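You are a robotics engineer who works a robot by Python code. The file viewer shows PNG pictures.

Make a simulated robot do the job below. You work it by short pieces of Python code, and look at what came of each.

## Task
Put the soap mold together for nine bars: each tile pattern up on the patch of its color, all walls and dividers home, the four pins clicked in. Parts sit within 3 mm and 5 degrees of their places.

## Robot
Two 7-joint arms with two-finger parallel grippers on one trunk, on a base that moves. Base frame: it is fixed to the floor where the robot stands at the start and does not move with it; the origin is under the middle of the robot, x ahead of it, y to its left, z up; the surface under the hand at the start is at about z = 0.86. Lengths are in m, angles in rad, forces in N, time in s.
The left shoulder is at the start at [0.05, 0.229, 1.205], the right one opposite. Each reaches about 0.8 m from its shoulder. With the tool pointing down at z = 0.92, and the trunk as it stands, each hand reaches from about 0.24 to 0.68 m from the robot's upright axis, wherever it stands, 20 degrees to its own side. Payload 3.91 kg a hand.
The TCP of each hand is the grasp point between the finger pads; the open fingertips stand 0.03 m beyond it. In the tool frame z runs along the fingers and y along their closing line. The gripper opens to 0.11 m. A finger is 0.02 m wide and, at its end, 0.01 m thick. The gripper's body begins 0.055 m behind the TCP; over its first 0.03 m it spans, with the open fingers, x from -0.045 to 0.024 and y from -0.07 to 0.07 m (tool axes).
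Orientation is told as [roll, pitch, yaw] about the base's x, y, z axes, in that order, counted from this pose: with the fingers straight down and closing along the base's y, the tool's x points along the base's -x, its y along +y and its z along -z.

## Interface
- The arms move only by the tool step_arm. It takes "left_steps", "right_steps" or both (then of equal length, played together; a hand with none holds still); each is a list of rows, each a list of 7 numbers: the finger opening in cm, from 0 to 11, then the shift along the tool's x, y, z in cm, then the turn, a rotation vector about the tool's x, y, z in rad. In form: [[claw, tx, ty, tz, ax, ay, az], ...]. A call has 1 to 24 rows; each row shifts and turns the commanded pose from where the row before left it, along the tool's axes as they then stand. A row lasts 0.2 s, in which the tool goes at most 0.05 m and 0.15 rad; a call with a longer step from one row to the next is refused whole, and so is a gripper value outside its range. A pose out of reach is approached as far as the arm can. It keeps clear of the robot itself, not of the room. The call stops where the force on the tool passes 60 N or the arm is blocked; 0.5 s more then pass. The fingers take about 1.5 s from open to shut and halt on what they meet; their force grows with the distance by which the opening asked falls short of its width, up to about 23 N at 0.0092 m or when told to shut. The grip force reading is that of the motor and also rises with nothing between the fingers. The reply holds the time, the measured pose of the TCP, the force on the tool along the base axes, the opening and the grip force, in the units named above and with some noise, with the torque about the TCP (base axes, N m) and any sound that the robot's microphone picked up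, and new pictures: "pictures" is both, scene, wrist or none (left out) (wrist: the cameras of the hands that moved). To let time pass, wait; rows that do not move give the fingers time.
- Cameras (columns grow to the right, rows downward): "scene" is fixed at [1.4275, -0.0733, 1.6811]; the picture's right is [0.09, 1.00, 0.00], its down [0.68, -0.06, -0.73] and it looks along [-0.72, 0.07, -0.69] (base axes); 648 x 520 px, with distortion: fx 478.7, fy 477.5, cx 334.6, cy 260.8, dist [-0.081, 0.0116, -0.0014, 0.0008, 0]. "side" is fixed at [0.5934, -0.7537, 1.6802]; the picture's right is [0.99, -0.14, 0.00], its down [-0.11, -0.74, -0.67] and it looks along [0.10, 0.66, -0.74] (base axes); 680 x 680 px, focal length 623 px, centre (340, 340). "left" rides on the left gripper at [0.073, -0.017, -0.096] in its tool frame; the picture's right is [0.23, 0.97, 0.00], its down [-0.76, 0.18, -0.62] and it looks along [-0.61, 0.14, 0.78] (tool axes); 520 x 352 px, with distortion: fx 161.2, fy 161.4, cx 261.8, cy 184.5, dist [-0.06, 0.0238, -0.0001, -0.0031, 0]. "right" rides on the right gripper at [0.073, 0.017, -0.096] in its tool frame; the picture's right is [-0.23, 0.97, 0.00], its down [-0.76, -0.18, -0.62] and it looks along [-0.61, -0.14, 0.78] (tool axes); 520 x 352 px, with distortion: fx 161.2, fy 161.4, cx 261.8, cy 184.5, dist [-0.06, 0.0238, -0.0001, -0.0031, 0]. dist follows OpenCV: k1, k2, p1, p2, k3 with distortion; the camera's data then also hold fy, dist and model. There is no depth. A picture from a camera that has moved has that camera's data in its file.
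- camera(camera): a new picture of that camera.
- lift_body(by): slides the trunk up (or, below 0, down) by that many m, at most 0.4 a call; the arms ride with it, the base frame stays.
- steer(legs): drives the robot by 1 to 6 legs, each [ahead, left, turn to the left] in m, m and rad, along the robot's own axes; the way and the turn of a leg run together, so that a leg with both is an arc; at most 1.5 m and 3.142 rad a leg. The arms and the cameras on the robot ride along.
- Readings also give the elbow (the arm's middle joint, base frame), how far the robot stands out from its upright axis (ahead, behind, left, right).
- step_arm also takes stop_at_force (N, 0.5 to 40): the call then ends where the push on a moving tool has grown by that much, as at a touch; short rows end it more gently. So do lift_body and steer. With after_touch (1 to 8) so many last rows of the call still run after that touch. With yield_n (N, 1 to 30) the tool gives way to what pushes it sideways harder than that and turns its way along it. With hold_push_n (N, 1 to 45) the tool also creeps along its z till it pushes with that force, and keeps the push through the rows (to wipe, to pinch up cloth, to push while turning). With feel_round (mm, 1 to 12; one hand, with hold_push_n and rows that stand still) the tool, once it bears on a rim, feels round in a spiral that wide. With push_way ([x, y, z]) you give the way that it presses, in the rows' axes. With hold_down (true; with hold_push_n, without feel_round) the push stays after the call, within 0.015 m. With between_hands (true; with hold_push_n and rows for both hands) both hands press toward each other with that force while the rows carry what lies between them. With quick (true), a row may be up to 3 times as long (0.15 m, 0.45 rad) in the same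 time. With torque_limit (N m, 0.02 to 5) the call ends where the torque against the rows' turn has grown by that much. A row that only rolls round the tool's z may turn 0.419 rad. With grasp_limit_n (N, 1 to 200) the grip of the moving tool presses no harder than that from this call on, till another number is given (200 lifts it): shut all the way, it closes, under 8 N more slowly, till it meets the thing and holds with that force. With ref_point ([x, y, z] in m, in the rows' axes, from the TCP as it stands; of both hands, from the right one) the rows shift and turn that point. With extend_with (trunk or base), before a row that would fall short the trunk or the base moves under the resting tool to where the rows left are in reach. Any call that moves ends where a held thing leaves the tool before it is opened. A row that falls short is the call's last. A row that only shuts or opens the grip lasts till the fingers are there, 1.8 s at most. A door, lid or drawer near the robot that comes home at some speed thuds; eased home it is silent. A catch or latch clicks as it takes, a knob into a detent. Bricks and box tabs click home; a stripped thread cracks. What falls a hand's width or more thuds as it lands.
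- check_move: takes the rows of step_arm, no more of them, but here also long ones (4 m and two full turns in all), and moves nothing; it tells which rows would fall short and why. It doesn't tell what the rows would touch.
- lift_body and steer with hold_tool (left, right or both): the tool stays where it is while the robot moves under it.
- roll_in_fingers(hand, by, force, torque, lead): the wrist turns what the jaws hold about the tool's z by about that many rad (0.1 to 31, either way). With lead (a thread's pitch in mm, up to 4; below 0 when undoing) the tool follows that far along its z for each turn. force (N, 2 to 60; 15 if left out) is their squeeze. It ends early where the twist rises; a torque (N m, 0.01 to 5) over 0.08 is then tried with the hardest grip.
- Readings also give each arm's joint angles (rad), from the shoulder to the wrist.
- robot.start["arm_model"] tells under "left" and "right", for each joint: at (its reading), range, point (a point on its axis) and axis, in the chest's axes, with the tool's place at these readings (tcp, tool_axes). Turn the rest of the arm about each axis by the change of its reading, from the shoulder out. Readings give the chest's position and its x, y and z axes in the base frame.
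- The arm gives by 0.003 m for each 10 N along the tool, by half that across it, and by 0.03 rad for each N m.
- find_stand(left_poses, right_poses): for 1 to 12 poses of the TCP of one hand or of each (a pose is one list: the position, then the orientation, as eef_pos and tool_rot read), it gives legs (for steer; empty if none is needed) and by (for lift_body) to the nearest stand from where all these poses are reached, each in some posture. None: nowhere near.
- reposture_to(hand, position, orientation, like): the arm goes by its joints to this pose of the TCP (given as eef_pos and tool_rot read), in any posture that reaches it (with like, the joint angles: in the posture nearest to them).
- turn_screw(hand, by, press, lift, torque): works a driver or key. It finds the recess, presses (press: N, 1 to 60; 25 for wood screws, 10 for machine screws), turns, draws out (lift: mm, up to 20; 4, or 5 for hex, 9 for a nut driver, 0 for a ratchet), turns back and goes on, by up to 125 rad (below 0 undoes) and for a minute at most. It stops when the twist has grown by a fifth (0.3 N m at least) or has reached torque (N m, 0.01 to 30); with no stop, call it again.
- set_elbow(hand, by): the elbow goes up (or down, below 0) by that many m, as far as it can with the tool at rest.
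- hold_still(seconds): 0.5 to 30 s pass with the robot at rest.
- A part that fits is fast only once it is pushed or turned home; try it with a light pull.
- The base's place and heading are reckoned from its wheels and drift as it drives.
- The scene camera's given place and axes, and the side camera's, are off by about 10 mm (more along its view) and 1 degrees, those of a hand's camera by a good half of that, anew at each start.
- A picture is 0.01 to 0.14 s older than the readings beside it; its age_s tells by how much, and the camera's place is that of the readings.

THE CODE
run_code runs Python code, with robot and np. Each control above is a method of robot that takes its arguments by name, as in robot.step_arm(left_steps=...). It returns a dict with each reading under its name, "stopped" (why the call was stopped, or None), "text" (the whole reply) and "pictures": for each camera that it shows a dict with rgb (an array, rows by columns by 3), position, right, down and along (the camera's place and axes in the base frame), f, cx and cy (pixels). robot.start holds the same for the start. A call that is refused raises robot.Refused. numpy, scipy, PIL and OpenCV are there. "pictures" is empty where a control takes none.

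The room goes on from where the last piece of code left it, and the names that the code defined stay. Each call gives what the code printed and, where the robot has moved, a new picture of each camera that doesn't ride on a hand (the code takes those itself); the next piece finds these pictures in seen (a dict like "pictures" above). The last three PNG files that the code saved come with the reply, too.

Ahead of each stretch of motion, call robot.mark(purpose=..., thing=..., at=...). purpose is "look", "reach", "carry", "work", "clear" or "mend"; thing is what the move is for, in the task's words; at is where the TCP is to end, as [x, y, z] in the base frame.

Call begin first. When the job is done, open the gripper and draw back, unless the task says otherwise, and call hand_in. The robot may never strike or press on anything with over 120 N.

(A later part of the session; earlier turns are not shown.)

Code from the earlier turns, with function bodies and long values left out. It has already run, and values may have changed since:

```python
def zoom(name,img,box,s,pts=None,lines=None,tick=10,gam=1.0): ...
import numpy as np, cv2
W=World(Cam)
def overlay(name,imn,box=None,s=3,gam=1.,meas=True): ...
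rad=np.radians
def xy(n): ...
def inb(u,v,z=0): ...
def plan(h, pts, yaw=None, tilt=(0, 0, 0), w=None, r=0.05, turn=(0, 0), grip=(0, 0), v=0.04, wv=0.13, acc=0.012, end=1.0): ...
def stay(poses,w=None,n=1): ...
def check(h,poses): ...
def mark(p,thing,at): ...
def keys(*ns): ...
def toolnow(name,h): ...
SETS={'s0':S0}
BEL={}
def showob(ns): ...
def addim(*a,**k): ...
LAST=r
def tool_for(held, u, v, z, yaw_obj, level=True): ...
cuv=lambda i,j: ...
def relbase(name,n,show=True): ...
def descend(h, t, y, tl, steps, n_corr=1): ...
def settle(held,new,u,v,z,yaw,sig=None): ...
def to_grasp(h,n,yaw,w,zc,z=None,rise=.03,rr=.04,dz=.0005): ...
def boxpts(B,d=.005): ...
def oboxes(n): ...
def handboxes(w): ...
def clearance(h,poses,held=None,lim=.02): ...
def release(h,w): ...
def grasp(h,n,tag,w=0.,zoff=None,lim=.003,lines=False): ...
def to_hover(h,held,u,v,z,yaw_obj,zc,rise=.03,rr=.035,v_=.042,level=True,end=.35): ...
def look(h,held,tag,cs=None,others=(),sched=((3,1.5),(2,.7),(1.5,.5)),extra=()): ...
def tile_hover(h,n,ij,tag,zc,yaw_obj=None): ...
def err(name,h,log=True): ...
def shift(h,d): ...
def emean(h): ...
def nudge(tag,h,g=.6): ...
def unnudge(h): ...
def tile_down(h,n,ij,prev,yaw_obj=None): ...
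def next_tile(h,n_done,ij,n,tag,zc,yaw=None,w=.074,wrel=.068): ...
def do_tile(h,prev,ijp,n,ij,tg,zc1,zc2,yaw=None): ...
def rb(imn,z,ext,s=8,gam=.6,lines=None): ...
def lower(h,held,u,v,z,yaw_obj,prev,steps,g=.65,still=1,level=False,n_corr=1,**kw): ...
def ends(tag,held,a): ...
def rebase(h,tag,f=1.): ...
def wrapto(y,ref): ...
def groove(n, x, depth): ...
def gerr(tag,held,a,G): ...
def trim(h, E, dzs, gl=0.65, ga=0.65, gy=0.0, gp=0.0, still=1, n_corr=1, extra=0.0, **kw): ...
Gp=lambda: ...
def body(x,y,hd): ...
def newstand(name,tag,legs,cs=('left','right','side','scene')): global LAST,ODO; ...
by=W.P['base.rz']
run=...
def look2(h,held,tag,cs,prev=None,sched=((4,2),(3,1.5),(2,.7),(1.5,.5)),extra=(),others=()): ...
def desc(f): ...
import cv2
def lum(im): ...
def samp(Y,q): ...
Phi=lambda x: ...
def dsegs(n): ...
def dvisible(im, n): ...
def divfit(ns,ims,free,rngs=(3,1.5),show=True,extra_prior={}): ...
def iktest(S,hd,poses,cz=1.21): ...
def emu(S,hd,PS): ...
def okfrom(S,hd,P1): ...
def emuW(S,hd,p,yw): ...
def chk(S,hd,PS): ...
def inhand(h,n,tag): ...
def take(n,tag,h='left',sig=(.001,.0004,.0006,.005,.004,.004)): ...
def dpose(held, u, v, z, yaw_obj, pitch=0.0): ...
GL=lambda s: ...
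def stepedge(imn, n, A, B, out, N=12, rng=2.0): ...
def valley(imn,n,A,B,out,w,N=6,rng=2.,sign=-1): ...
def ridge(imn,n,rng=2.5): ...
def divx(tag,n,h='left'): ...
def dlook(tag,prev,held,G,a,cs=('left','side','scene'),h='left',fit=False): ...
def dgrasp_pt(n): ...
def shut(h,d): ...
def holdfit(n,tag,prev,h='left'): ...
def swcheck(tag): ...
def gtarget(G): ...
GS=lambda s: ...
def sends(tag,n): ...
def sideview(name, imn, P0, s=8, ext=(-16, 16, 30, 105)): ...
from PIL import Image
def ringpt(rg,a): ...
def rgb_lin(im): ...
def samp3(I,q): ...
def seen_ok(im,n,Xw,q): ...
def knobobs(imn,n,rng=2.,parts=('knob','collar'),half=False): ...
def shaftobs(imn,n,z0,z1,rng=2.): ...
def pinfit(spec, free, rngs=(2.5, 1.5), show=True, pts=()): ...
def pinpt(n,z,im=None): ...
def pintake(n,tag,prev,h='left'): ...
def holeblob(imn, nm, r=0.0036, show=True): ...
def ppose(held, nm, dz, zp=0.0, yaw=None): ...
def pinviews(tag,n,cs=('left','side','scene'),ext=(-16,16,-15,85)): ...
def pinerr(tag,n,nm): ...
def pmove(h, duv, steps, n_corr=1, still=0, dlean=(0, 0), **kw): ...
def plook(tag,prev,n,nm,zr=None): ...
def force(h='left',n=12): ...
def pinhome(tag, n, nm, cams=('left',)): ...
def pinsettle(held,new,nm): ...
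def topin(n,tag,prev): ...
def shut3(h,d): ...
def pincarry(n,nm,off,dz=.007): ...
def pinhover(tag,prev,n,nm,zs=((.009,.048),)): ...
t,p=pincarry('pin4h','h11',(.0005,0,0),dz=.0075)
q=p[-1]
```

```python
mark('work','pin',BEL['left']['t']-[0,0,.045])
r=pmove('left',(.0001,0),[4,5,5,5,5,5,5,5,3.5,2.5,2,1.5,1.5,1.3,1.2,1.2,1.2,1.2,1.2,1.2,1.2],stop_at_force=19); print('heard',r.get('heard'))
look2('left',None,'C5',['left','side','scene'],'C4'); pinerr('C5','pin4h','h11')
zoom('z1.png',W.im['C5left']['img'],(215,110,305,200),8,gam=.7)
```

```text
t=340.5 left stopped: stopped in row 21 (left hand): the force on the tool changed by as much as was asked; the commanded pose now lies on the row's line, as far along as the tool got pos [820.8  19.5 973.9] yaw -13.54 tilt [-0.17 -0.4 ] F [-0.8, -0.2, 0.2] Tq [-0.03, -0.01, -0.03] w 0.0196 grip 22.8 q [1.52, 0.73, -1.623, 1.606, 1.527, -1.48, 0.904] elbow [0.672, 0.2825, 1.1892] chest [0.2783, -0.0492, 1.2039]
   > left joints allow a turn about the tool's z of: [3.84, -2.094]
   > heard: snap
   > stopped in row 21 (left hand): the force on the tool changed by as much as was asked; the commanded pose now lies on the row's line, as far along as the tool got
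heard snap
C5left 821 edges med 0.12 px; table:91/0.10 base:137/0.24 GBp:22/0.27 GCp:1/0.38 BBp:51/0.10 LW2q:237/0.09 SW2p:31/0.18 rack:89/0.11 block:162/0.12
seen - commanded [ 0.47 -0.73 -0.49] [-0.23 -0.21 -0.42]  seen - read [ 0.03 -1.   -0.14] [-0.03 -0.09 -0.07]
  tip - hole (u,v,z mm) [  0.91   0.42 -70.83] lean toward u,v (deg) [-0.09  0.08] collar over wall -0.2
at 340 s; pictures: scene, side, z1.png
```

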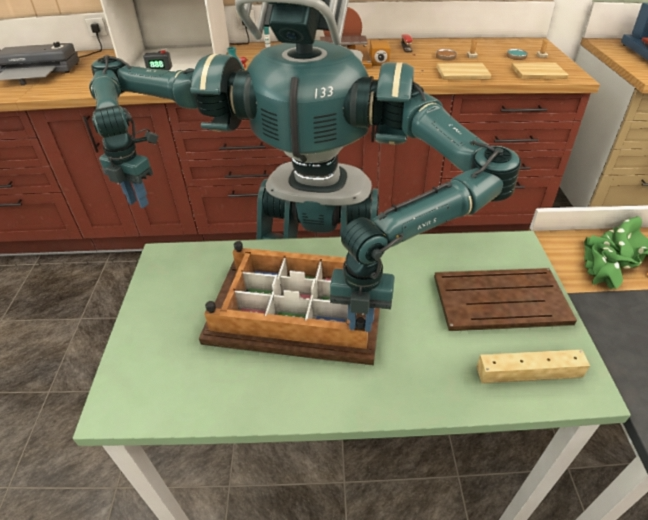

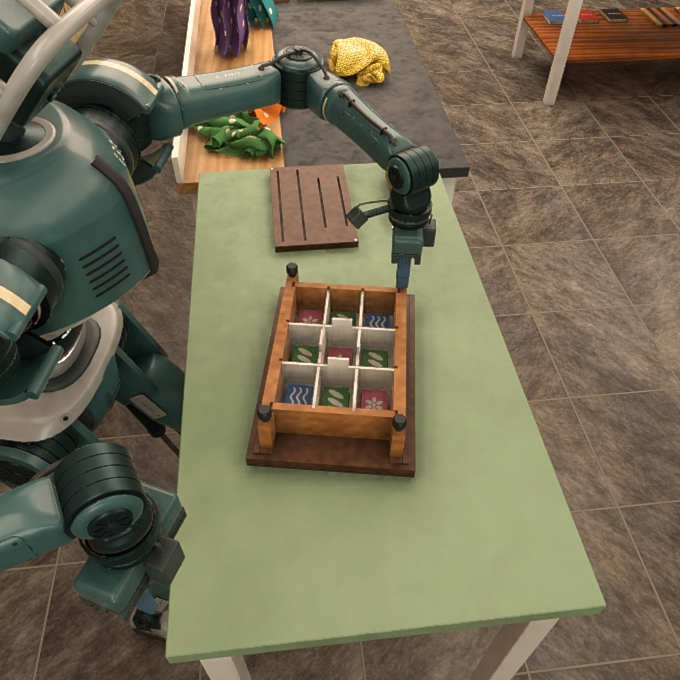

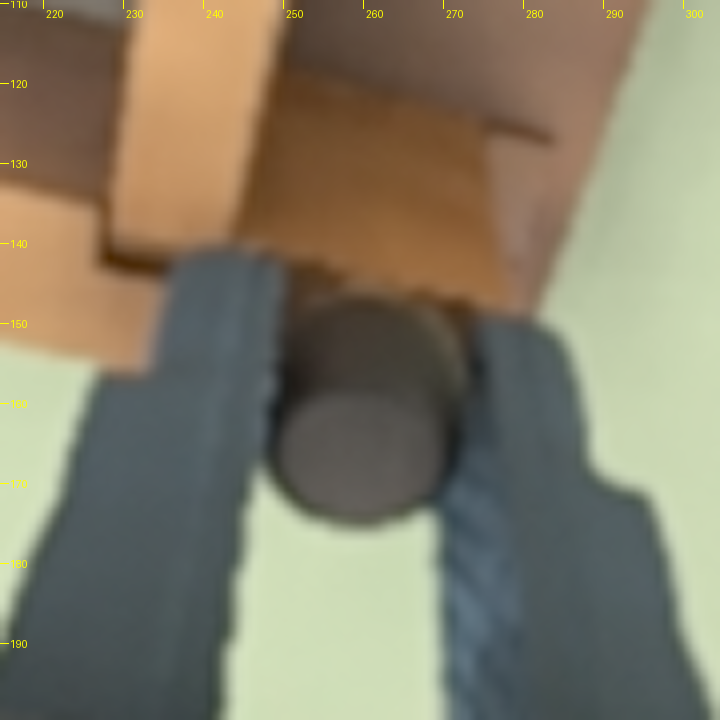

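```python
z0=toolnow('C5','left')[1][2]
r=pmove('left',(-.0002,0),[-1,-.9,-.6],still=2)
look2('left',None,'C6',['left','side','scene'],'C5'); print('hand rose by %.2f mm'%((toolnow('C6','left')[1][2]-z0)*1e3))
```

```text
t=341.5 left stopped: None pos [820.4  19.5 973.9] yaw -13.54 tilt [-0.06 -0.52] F [2.9, 0.2, -2.7] Tq [0.01, -0.13, 0.0] w 0.0195 grip 22.8 q [1.52, 0.731, -1.623, 1.613, 1.524, -1.48, 0.909] elbow [0.6677, 0.2819, 1.1909] chest [0.2778, -0.0498, 1.2028]
   > left joints allow a turn about the tool's z of: [3.84, -2.094]
C6left 805 edges med 0.11 px; table:93/0.09 base:132/0.18 GBp:14/0.40 GCp:1/0.33 BBp:52/0.14 LW2q:228/0.07 SW2p:37/0.16 rack:90/0.10 block:158/0.13
seen - commanded [ 0.36 -0.76 -2.93] [-0.21 -0.35 -0.39]  seen - read [ 0.15 -0.92 -0.21] [-0.05 -0.05 -0.04]
hand rose by 0.06 mm
at 342 s; pictures: scene, side
```

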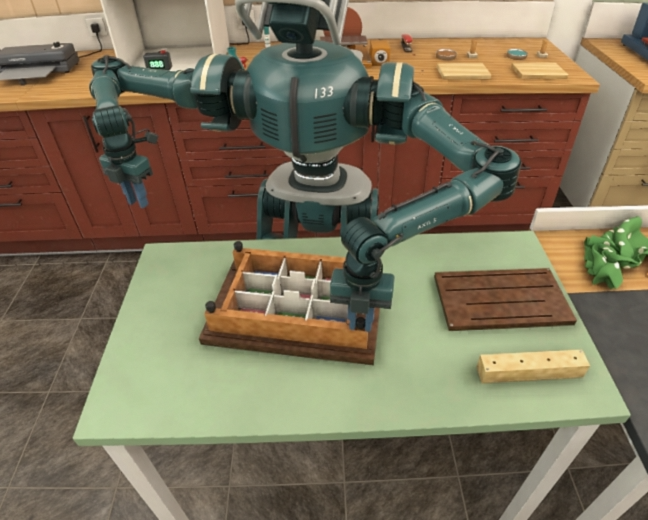

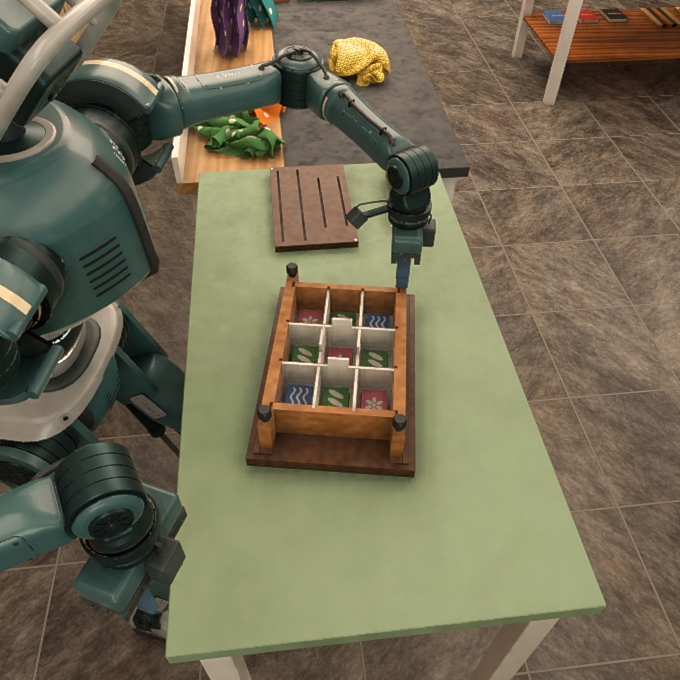

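```python
r=pmove('left',(.0004,0),[-1,-.8],still=2)
look2('left',None,'C7',['left','side','scene'],'C6'); print('hand rose by %.2f mm'%((toolnow('C7','left')[1][2]-z0)*1e3))
b=BEL['left']['t'].copy(); goal=np.array([.70,.17,1.09])
p=plan('left',[[b[0],b[1],1.06],goal],by,w=.034,r=.04,turn=(.03,.02),v=.042); check('left',p)
```

```text
t=342.4 left stopped: None pos [820.6  19.6 973.9] yaw -13.54 tilt [-0.29 -0.23] F [0.3, -1.3, -8.0] Tq [-0.03, -0.01, -0.01] w 0.0195 grip 23.2 q [1.52, 0.731, -1.621, 1.607, 1.527, -1.482, 0.906] elbow [0.6698, 0.2836, 1.1907] chest [0.278, -0.0498, 1.2027]
   > left joints allow a turn about the tool's z of: [3.84, -2.094]
C7left 786 edges med 0.11 px; table:92/0.10 base:114/0.19 GBp:25/0.22 GCp:2/0.61 BBp:48/0.14 LW2q:231/0.08 SW2p:29/0.17 rack:89/0.09 block:156/0.11
seen - commanded [ 0.22 -0.57 -4.68] [-0.26 -0.08 -0.4 ]  seen - read [ 0.53 -0.86 -0.27] [ 0.04 -0.11 -0.05]
hand rose by 0.11 mm
10 rows: every row is in reach
at 342 s; pictures: scene, side
```

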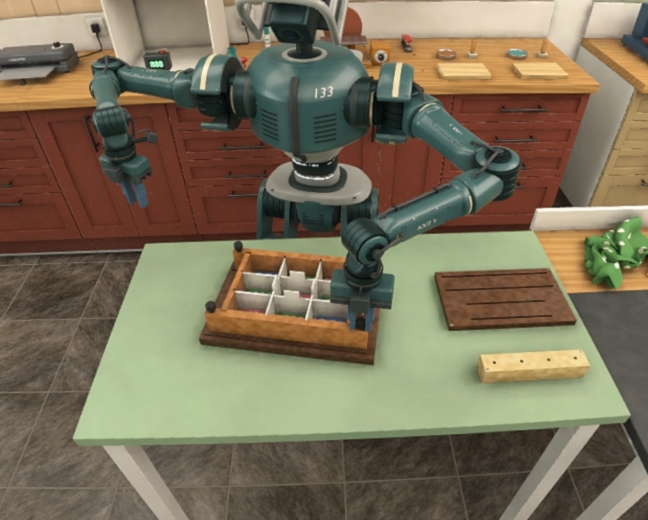

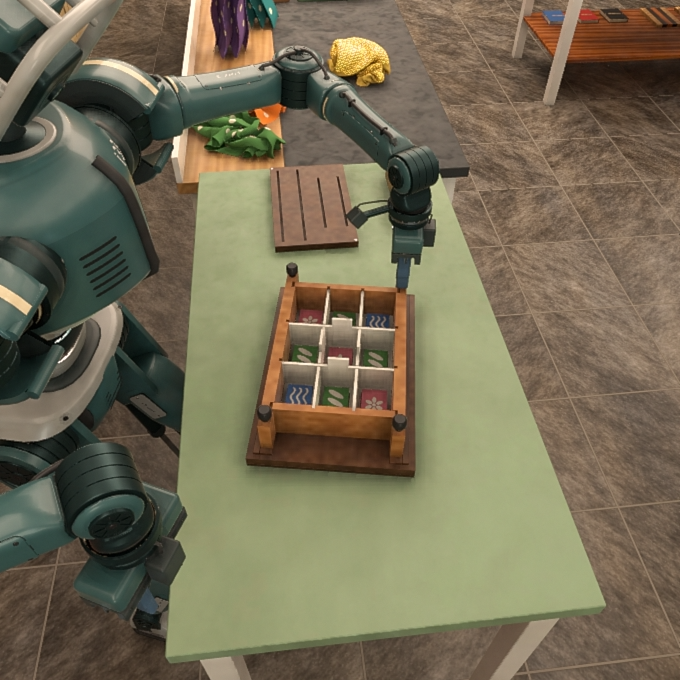

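```python
goal=np.array([.67,.20,1.09])
mark('clear','pin',goal); release('left',.034)
b=BEL['left']['t'].copy(); p=plan('left',[[b[0],b[1],1.06],goal],by,w=.034,r=.04,turn=(.03,.02),v=.042); check('left',p); run('left',p)
pinsettle('pin4h','pin4p','h11')
look2('left',None,'F1',['left','side','scene','right'],'C7',extra=keys('F1.right'))
for n,nm in(('pin1p','h10'),('pin2p','h00'),('pin3p','h01'),('pin4p','h11')):
    pinfit([('F1side',n,('knob',),None),('F1scene',n,('knob',),None)],keys(n)[:3],show=False); print(n,end=''); pinerr('F1',n,nm)
for n in('D1p','D2p','D3p','D4p'): W.prior[n+'.z']=(.0045,.003); W.prior[n+'.ry']=(0,.02)
divfit(['D1p','D2p','D3p','D4p'],['F1side','F1scene','F1left'],[n+'.'+k for n in('D1p','D2p') for k in('x','z','ry','rz')]+[n+'.'+k for n in('D3p','D4p') for k in('y','z','ry','rz')],rngs=(2,))
WL=['LW1q','LW2q','SW1p','SW2p']
for n in WL: W.prior[n+'.z']=(0,.003); W.prior[n+'.ry']=(0,.02)
W.fit(SETS['F1'],[n+'.'+k for n in WL for k in('x','y','z','ry','rz')],((2,.7),(1.5,.5))); showob(WL)
for i in SETS['F1']: W.report(i)
zoom('z1.png',W.im['F1side']['img'],(235,250,430,485),5)
zoom('z2.png',W.im['F1scene']['img'],(190,230,395,375),6)
overlay('o1.png','F1left',None,2,meas=False)
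```

```text
11 rows: every row is in reach
t=345.9 left stopped: None pos [ 668.3  198.  1087.5] yaw -13.71 tilt [-0.29 -0.46] F [0.1, -0.1, 0.2] Tq [0.02, -0.02, 0.0] w 0.0341 grip 0.0 q [1.726, 1.501, -1.433, 2.29, 1.775, -1.775, 0.836] elbow [0.5015, 0.4464, 1.2085] chest [0.2773, -0.0498, 1.2012]
   > left joints allow a turn about the tool's z of: [3.84, -2.094]
F1left 634 edges med 0.10 px; table:78/0.08 base:81/0.15 PAp:4/0.09 PBp:4/0.21 GAp:13/0.17 GBp:6/0.13 BBp:7/0.35 LW1q:131/0.06 LW2q:115/0.07 SW2p:99/0.20 rack:51/0.08 block:45/0.14
seen - commanded [-0.91 -1.45 -2.86] [-0.36 -0.36 -0.37]  seen - read [ 0.67  0.27 -0.09] [ 0.03 -0.01  0.07]
pin1p  tip - hole (u,v,z mm) [ -0.28   0.1  -70.11] lean toward u,v (deg) [0. 0.] collar over wall 0.5
pin2p  tip - hole (u,v,z mm) [  0.16   0.17 -70.95] lean toward u,v (deg) [0. 0.] collar over wall -0.3
pin3p  tip - hole (u,v,z mm) [  0.28   0.21 -70.19] lean toward u,v (deg) [0. 0.] collar over wall 0.4
pin4p  tip - hole (u,v,z mm) [ -0.21  -0.42 -69.66] lean toward u,v (deg) [0. 0.] collar over wall 0.9
   F1side D1p 33 ridge mean 0.02 rms 0.08 x -119..122 ends [(2, -1, 0.04), (2, 1, -0.37)]
   F1side D2p 33 ridge mean -0.03 rms 0.08 x -119..122 ends [(2, -1, -0.32), (2, 1, -1.49), (4, 1, -0.14)]
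   F1side D3p 37 ridge mean -0.01 rms 0.13 x -83..86 ends [(1, -1, -0.16), (1, 1, -0.04)]
   F1side D4p 33 ridge mean 0.01 rms 0.11 x -83..82 ends [(1, -1, 0.14), (1, 1, -0.34)]
   F1scene D1p 37 ridge mean 0.03 rms 0.11 x -123..121 ends [(0, -1, 1.52), (2, -1, -0.08), (2, 1, -0.02)]
   F1scene D2p 39 ridge mean 0.02 rms 0.09 x -123..118 ends [(0, -1, 1.44), (2, -1, 0.05), (2, 1, -0.15)]
   F1scene D3p 17 ridge mean -0.02 rms 0.09 x -78..78 ends [(1, -1, -1.15), (1, 1, -0.07), (2, 1, 0.4)]
   F1scene D4p 17 ridge mean -0.02 rms 0.08 x -78..78 ends [(1, -1, 0.33), (1, 1, 0.15), (2, 1, 0.51)]
   F1left D1p 38 ridge mean -0.01 rms 0.07 x -35..116 ends [(2, -1, 0.56), (2, 1, -0.01)]
   F1left D2p 38 ridge mean 0.02 rms 0.08 x -80..118 ends []
   F1left D3p 29 ridge mean 0.00 rms 0.17 x -86..32 ends [(1, -1, 0.24)]
   F1left D4p 42 ridge mean 0.01 rms 0.13 x -79..83 ends [(1, -1, -0.61), (1, 1, -0.39)]
  D1p.x=-29.33±0.08 D1p.z=4.64±0.15 D1p.ry=0.12±0.12 D1p.rz=90.01±0.06 D2p.x=29.62±0.08 D2p.z=4.72±0.15 D2p.ry=0.08±0.12 D2p.rz=90.04±0.06 D3p.y=-42.57±0.09 D3p.z=4.47±0.09 D3p.ry=0.08±0.11 D3p.rz=179.91±0.10 D4p.y=41.53±0.09 D4p.z=4.55±0.11 D4p.ry=0.09±0.11 D4p.rz=179.97±0.09
LW1q [-9.588e+01 -8.000e-02  0.000e+00] [-0.000e+00 -3.000e-02 -8.996e+01] sd [0.03 0.12 0.11 0.03 0.07 0.02]
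LW2q [9.566e+01 3.000e-02 2.900e-01] [ 0.   -0.15 90.09] sd [0.07 0.12 0.1  0.03 0.06 0.04]
SW1p [ 1.0600e+00 -1.3015e+02 -1.0000e-02] [ 0.03 -0.07 -0.06] sd [0.2  0.08 0.1  0.05 0.11 0.09]
SW2p [ 4.0000e-01  1.3039e+02 -1.1000e-01] [-0.0000e+00  1.5000e-01  1.7996e+02] sd [0.2  0.06 0.09 0.05 0.11 0.07]
F1left 615 edges med 0.09 px; table:78/0.08 base:81/0.15 PAp:4/0.08 PBp:3/0.25 GAp:9/0.16 GBp:4/0.09 BBp:7/0.36 LW1q:132/0.06 LW2q:113/0.06 SW2p:88/0.14 rack:51/0.09 block:45/0.14
F1side 1772 edges med 0.11 px; table:755/0.12 base:290/0.12 PCp:12/0.13 GAp:7/0.07 GCp:10/0.10 GDp:6/0.27 BAp:1/0.03 BBp:8/0.17 LW1q:144/0.08 LW2q:63/0.11 SW1p:132/0.13 SW2p:75/0.11 rack:157/0.14 block:112/0.08
F1scene 1608 edges med 0.11 px; table:789/0.12 base:163/0.12 PBp:3/0.14 GBp:3/1.62 GCp:3/0.60 GDp:1/1.61 BBp:9/0.54 LW1q:105/0.10 LW2q:107/0.13 SW1p:59/0.09 SW2p:33/0.08 rack:180/0.08 block:153/0.14
F1right 522 edges med 0.11 px; table:181/0.13 base:170/0.09 LW1q:44/0.15 LW2q:55/0.08 SW1p:72/0.17
at 346 s; pictures: scene, side, z1.png, z2.png, o1.png
```

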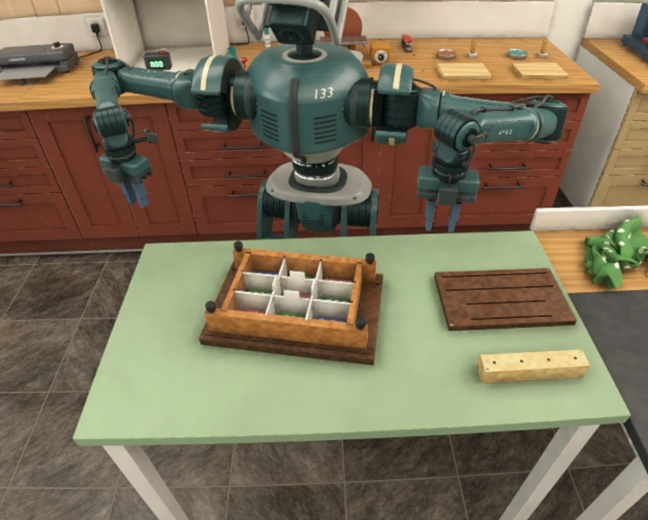

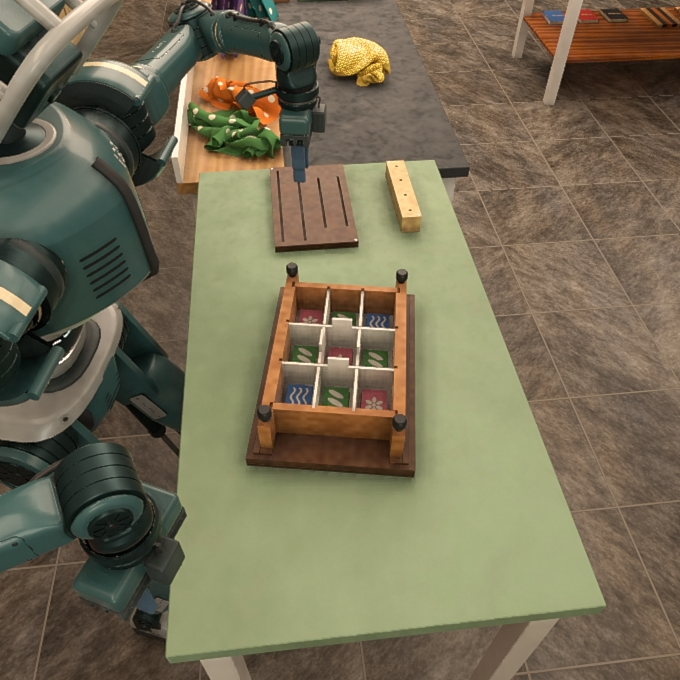

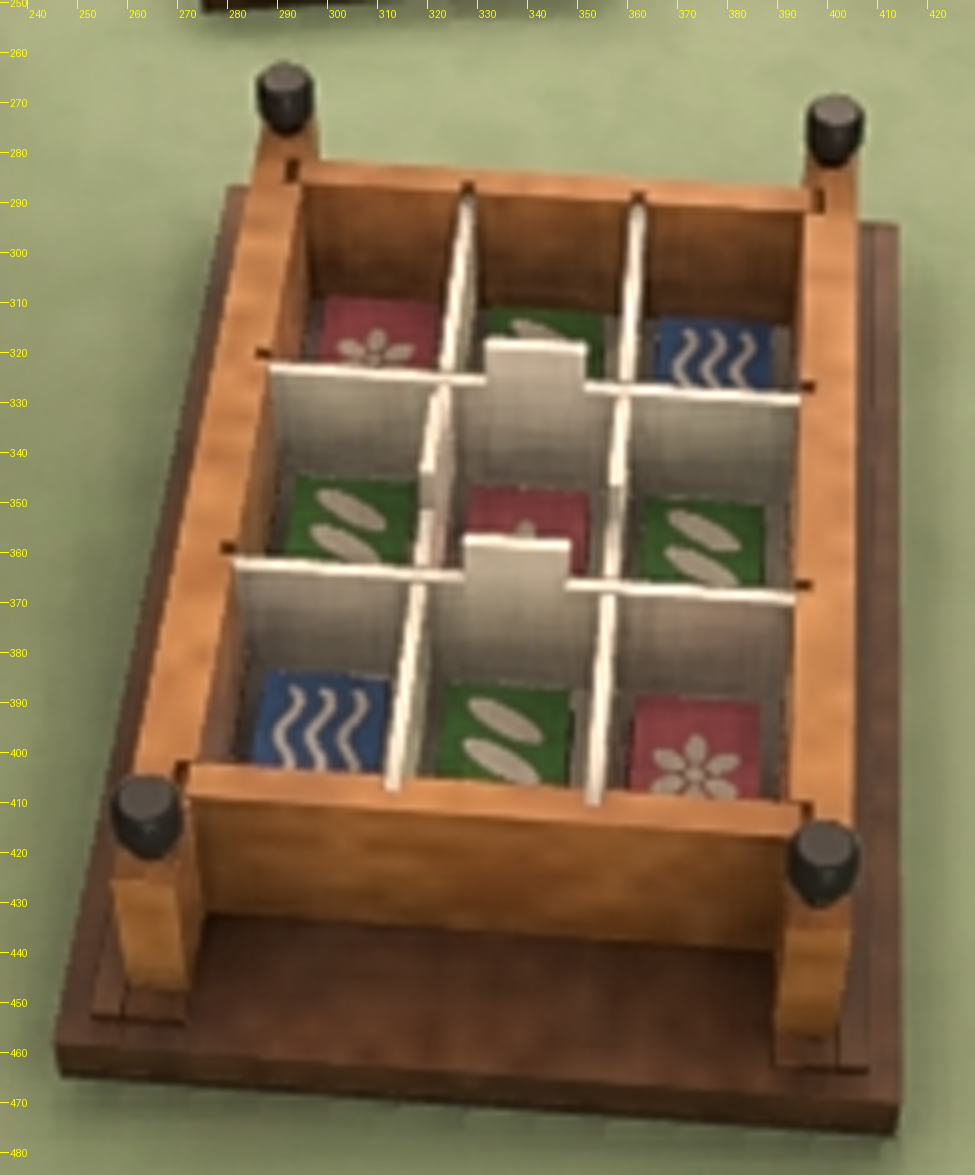

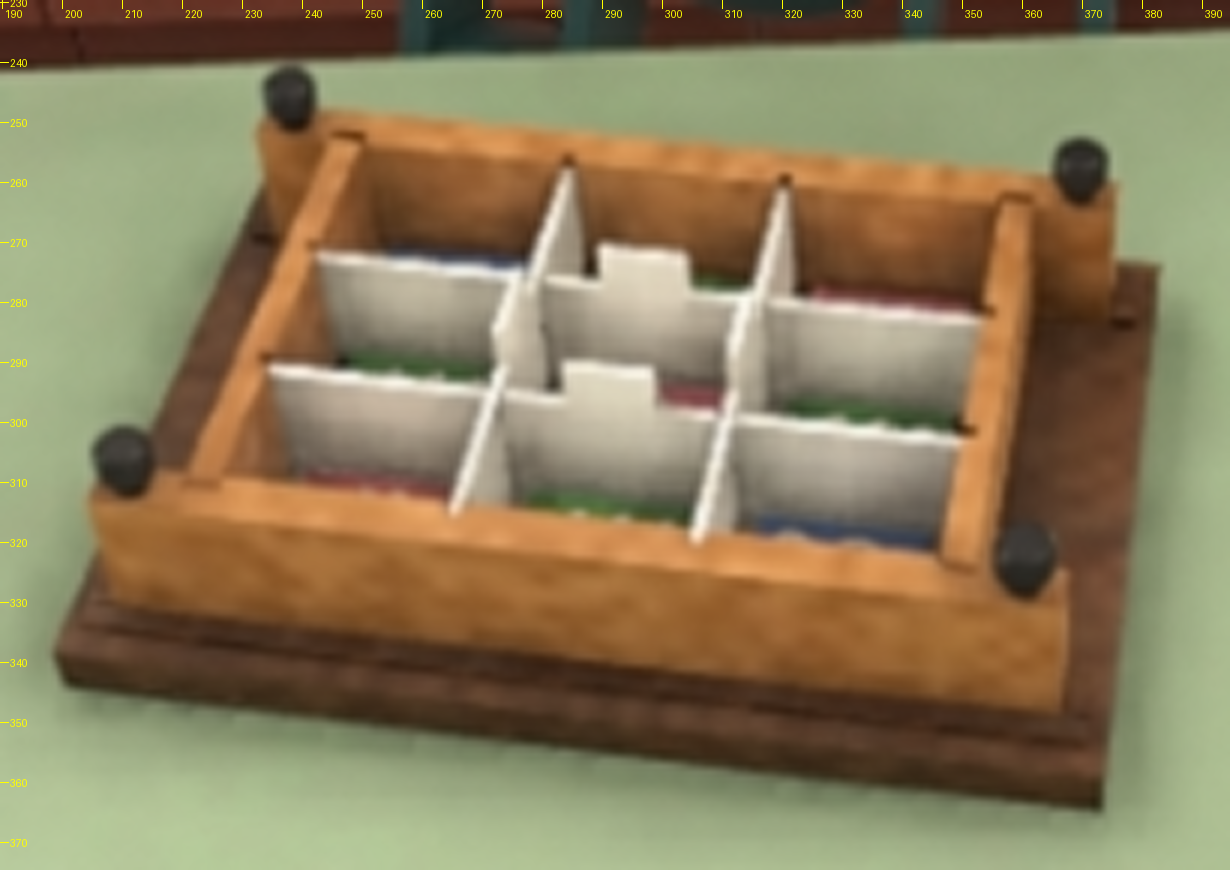

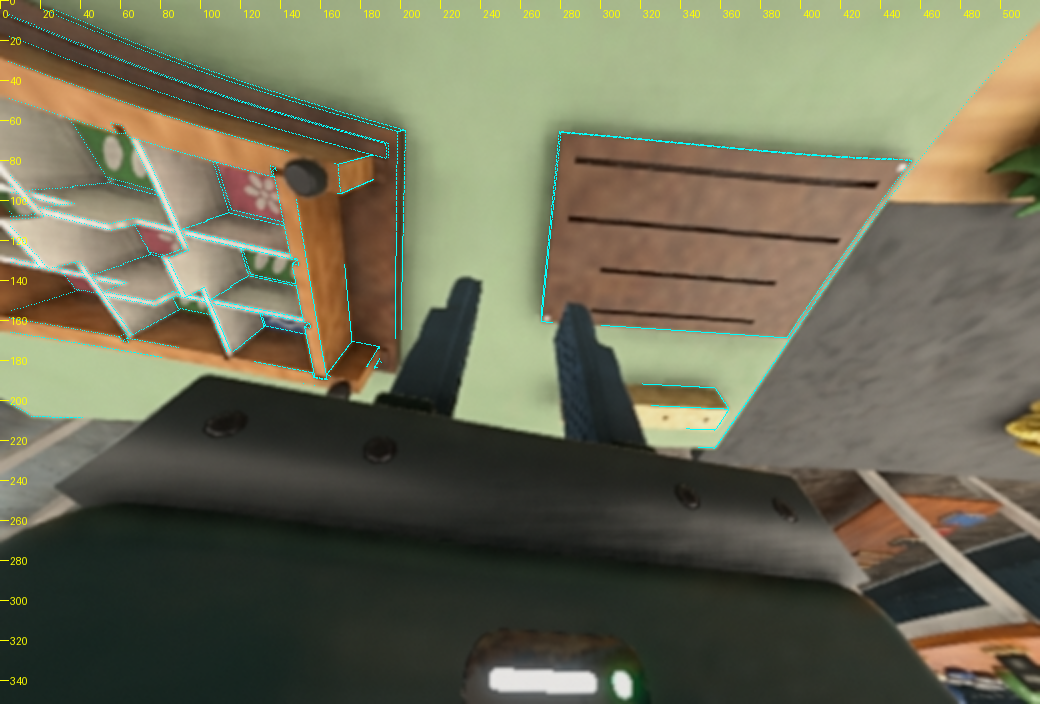

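```python
TL=['PAp','PBp','PCp','GAp','GBp','GCp','GDp','BAp','BBp']
for n in TL:
    for k in('x','y'): W.prior[n+'.'+k]=(W.P[n+'.'+k],.002)
W.fit(['y3left','y5left','z3left','z5left','C3left','C4left','F1left','F1side'],[n+'.'+k for n in TL for k in('x','y','rz')],((2.5,1),(1.5,.5)))
C0=W.cam(W.im['s0side']); C1=W.cam(W.im['u5side'])
for n in TL:
    v=W.v(n); c=np.array([round(v[0]/W.P['B.pu'])*W.P['B.pu'],round(v[1]/W.P['B.pv'])*W.P['B.pv']])
    q0=C0.proj(inb(c[0],c[1],0.)[None]); q1=C1.proj(inb(c[0]+.016,c[1]+.026,.014)[None])
    print(n,'off its cell (mm)',((v[:2]-c)*1e3).round(1),'yaw %.1f'%((np.degrees(v[5])+90)%180-90),'patch',samp3(W.im['s0side']['img'],q0)[0].round(),'tile',samp3(W.im['u5side']['img'],q1)[0].round())
a=cv2.resize(W.im['s0side']['img'][260:480,235:430],None,fx=3.5,fy=3.5,interpolation=cv2.INTER_CUBIC); b=cv2.resize(W.im['F1side']['img'][260:480,235:430],None,fx=3.5,fy=3.5,interpolation=cv2.INTER_CUBIC)
Image.fromarray(np.clip(np.hstack([a,b]),0,255).astype(np.uint8)).save('z1.png')
print(LAST['left_gripper_width'],LAST['right_gripper_width'])
```

```text
PAp off its cell (mm) [0.7 0.6] yaw -0.3 patch [251. 140. 142.] tile [187.  99.  98.]
PBp off its cell (mm) [-0.2  0.3] yaw 0.4 patch [254. 143. 144.] tile [249. 141. 141.]
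PCp off its cell (mm) [0.3 0.1] yaw -0.2 patch [253. 142. 143.] tile [160.  76.  76.]
GAp off its cell (mm) [ 0.6 -0. ] yaw -0.1 patch [126. 174.  94.] tile [126. 163.  93.]
GBp off its cell (mm) [-0.7  0.2] yaw -0.5 patch [126. 174.  94.] tile [ 89. 110.  65.]
GCp off its cell (mm) [-0.5  0.3] yaw 0.2 patch [129. 177.  96.] tile [ 73. 101.  50.]
GDp off its cell (mm) [-0.6  0.6] yaw 0.4 patch [125. 175.  94.] tile [128. 169.  95.]
BAp off its cell (mm) [ 1.  -0.1] yaw 0.1 patch [108. 144. 189.] tile [113. 138. 174.]
BBp off its cell (mm) [-0.1  0.3] yaw -0.1 patch [116. 148. 192.] tile [38. 45. 60.]
0.0341 0.0266
at 346 s; pictures: z1.png
```

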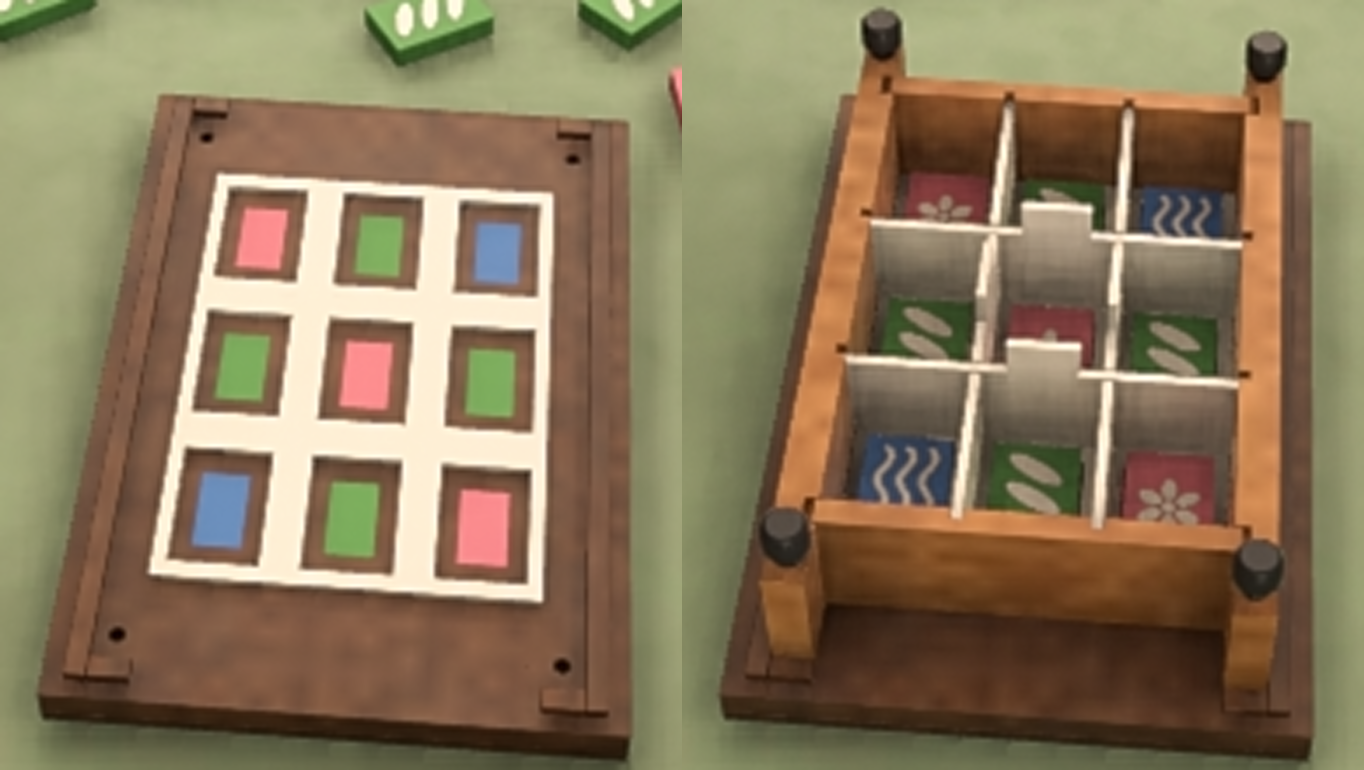

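Request:
hand_in()

```text
Handed in.
```

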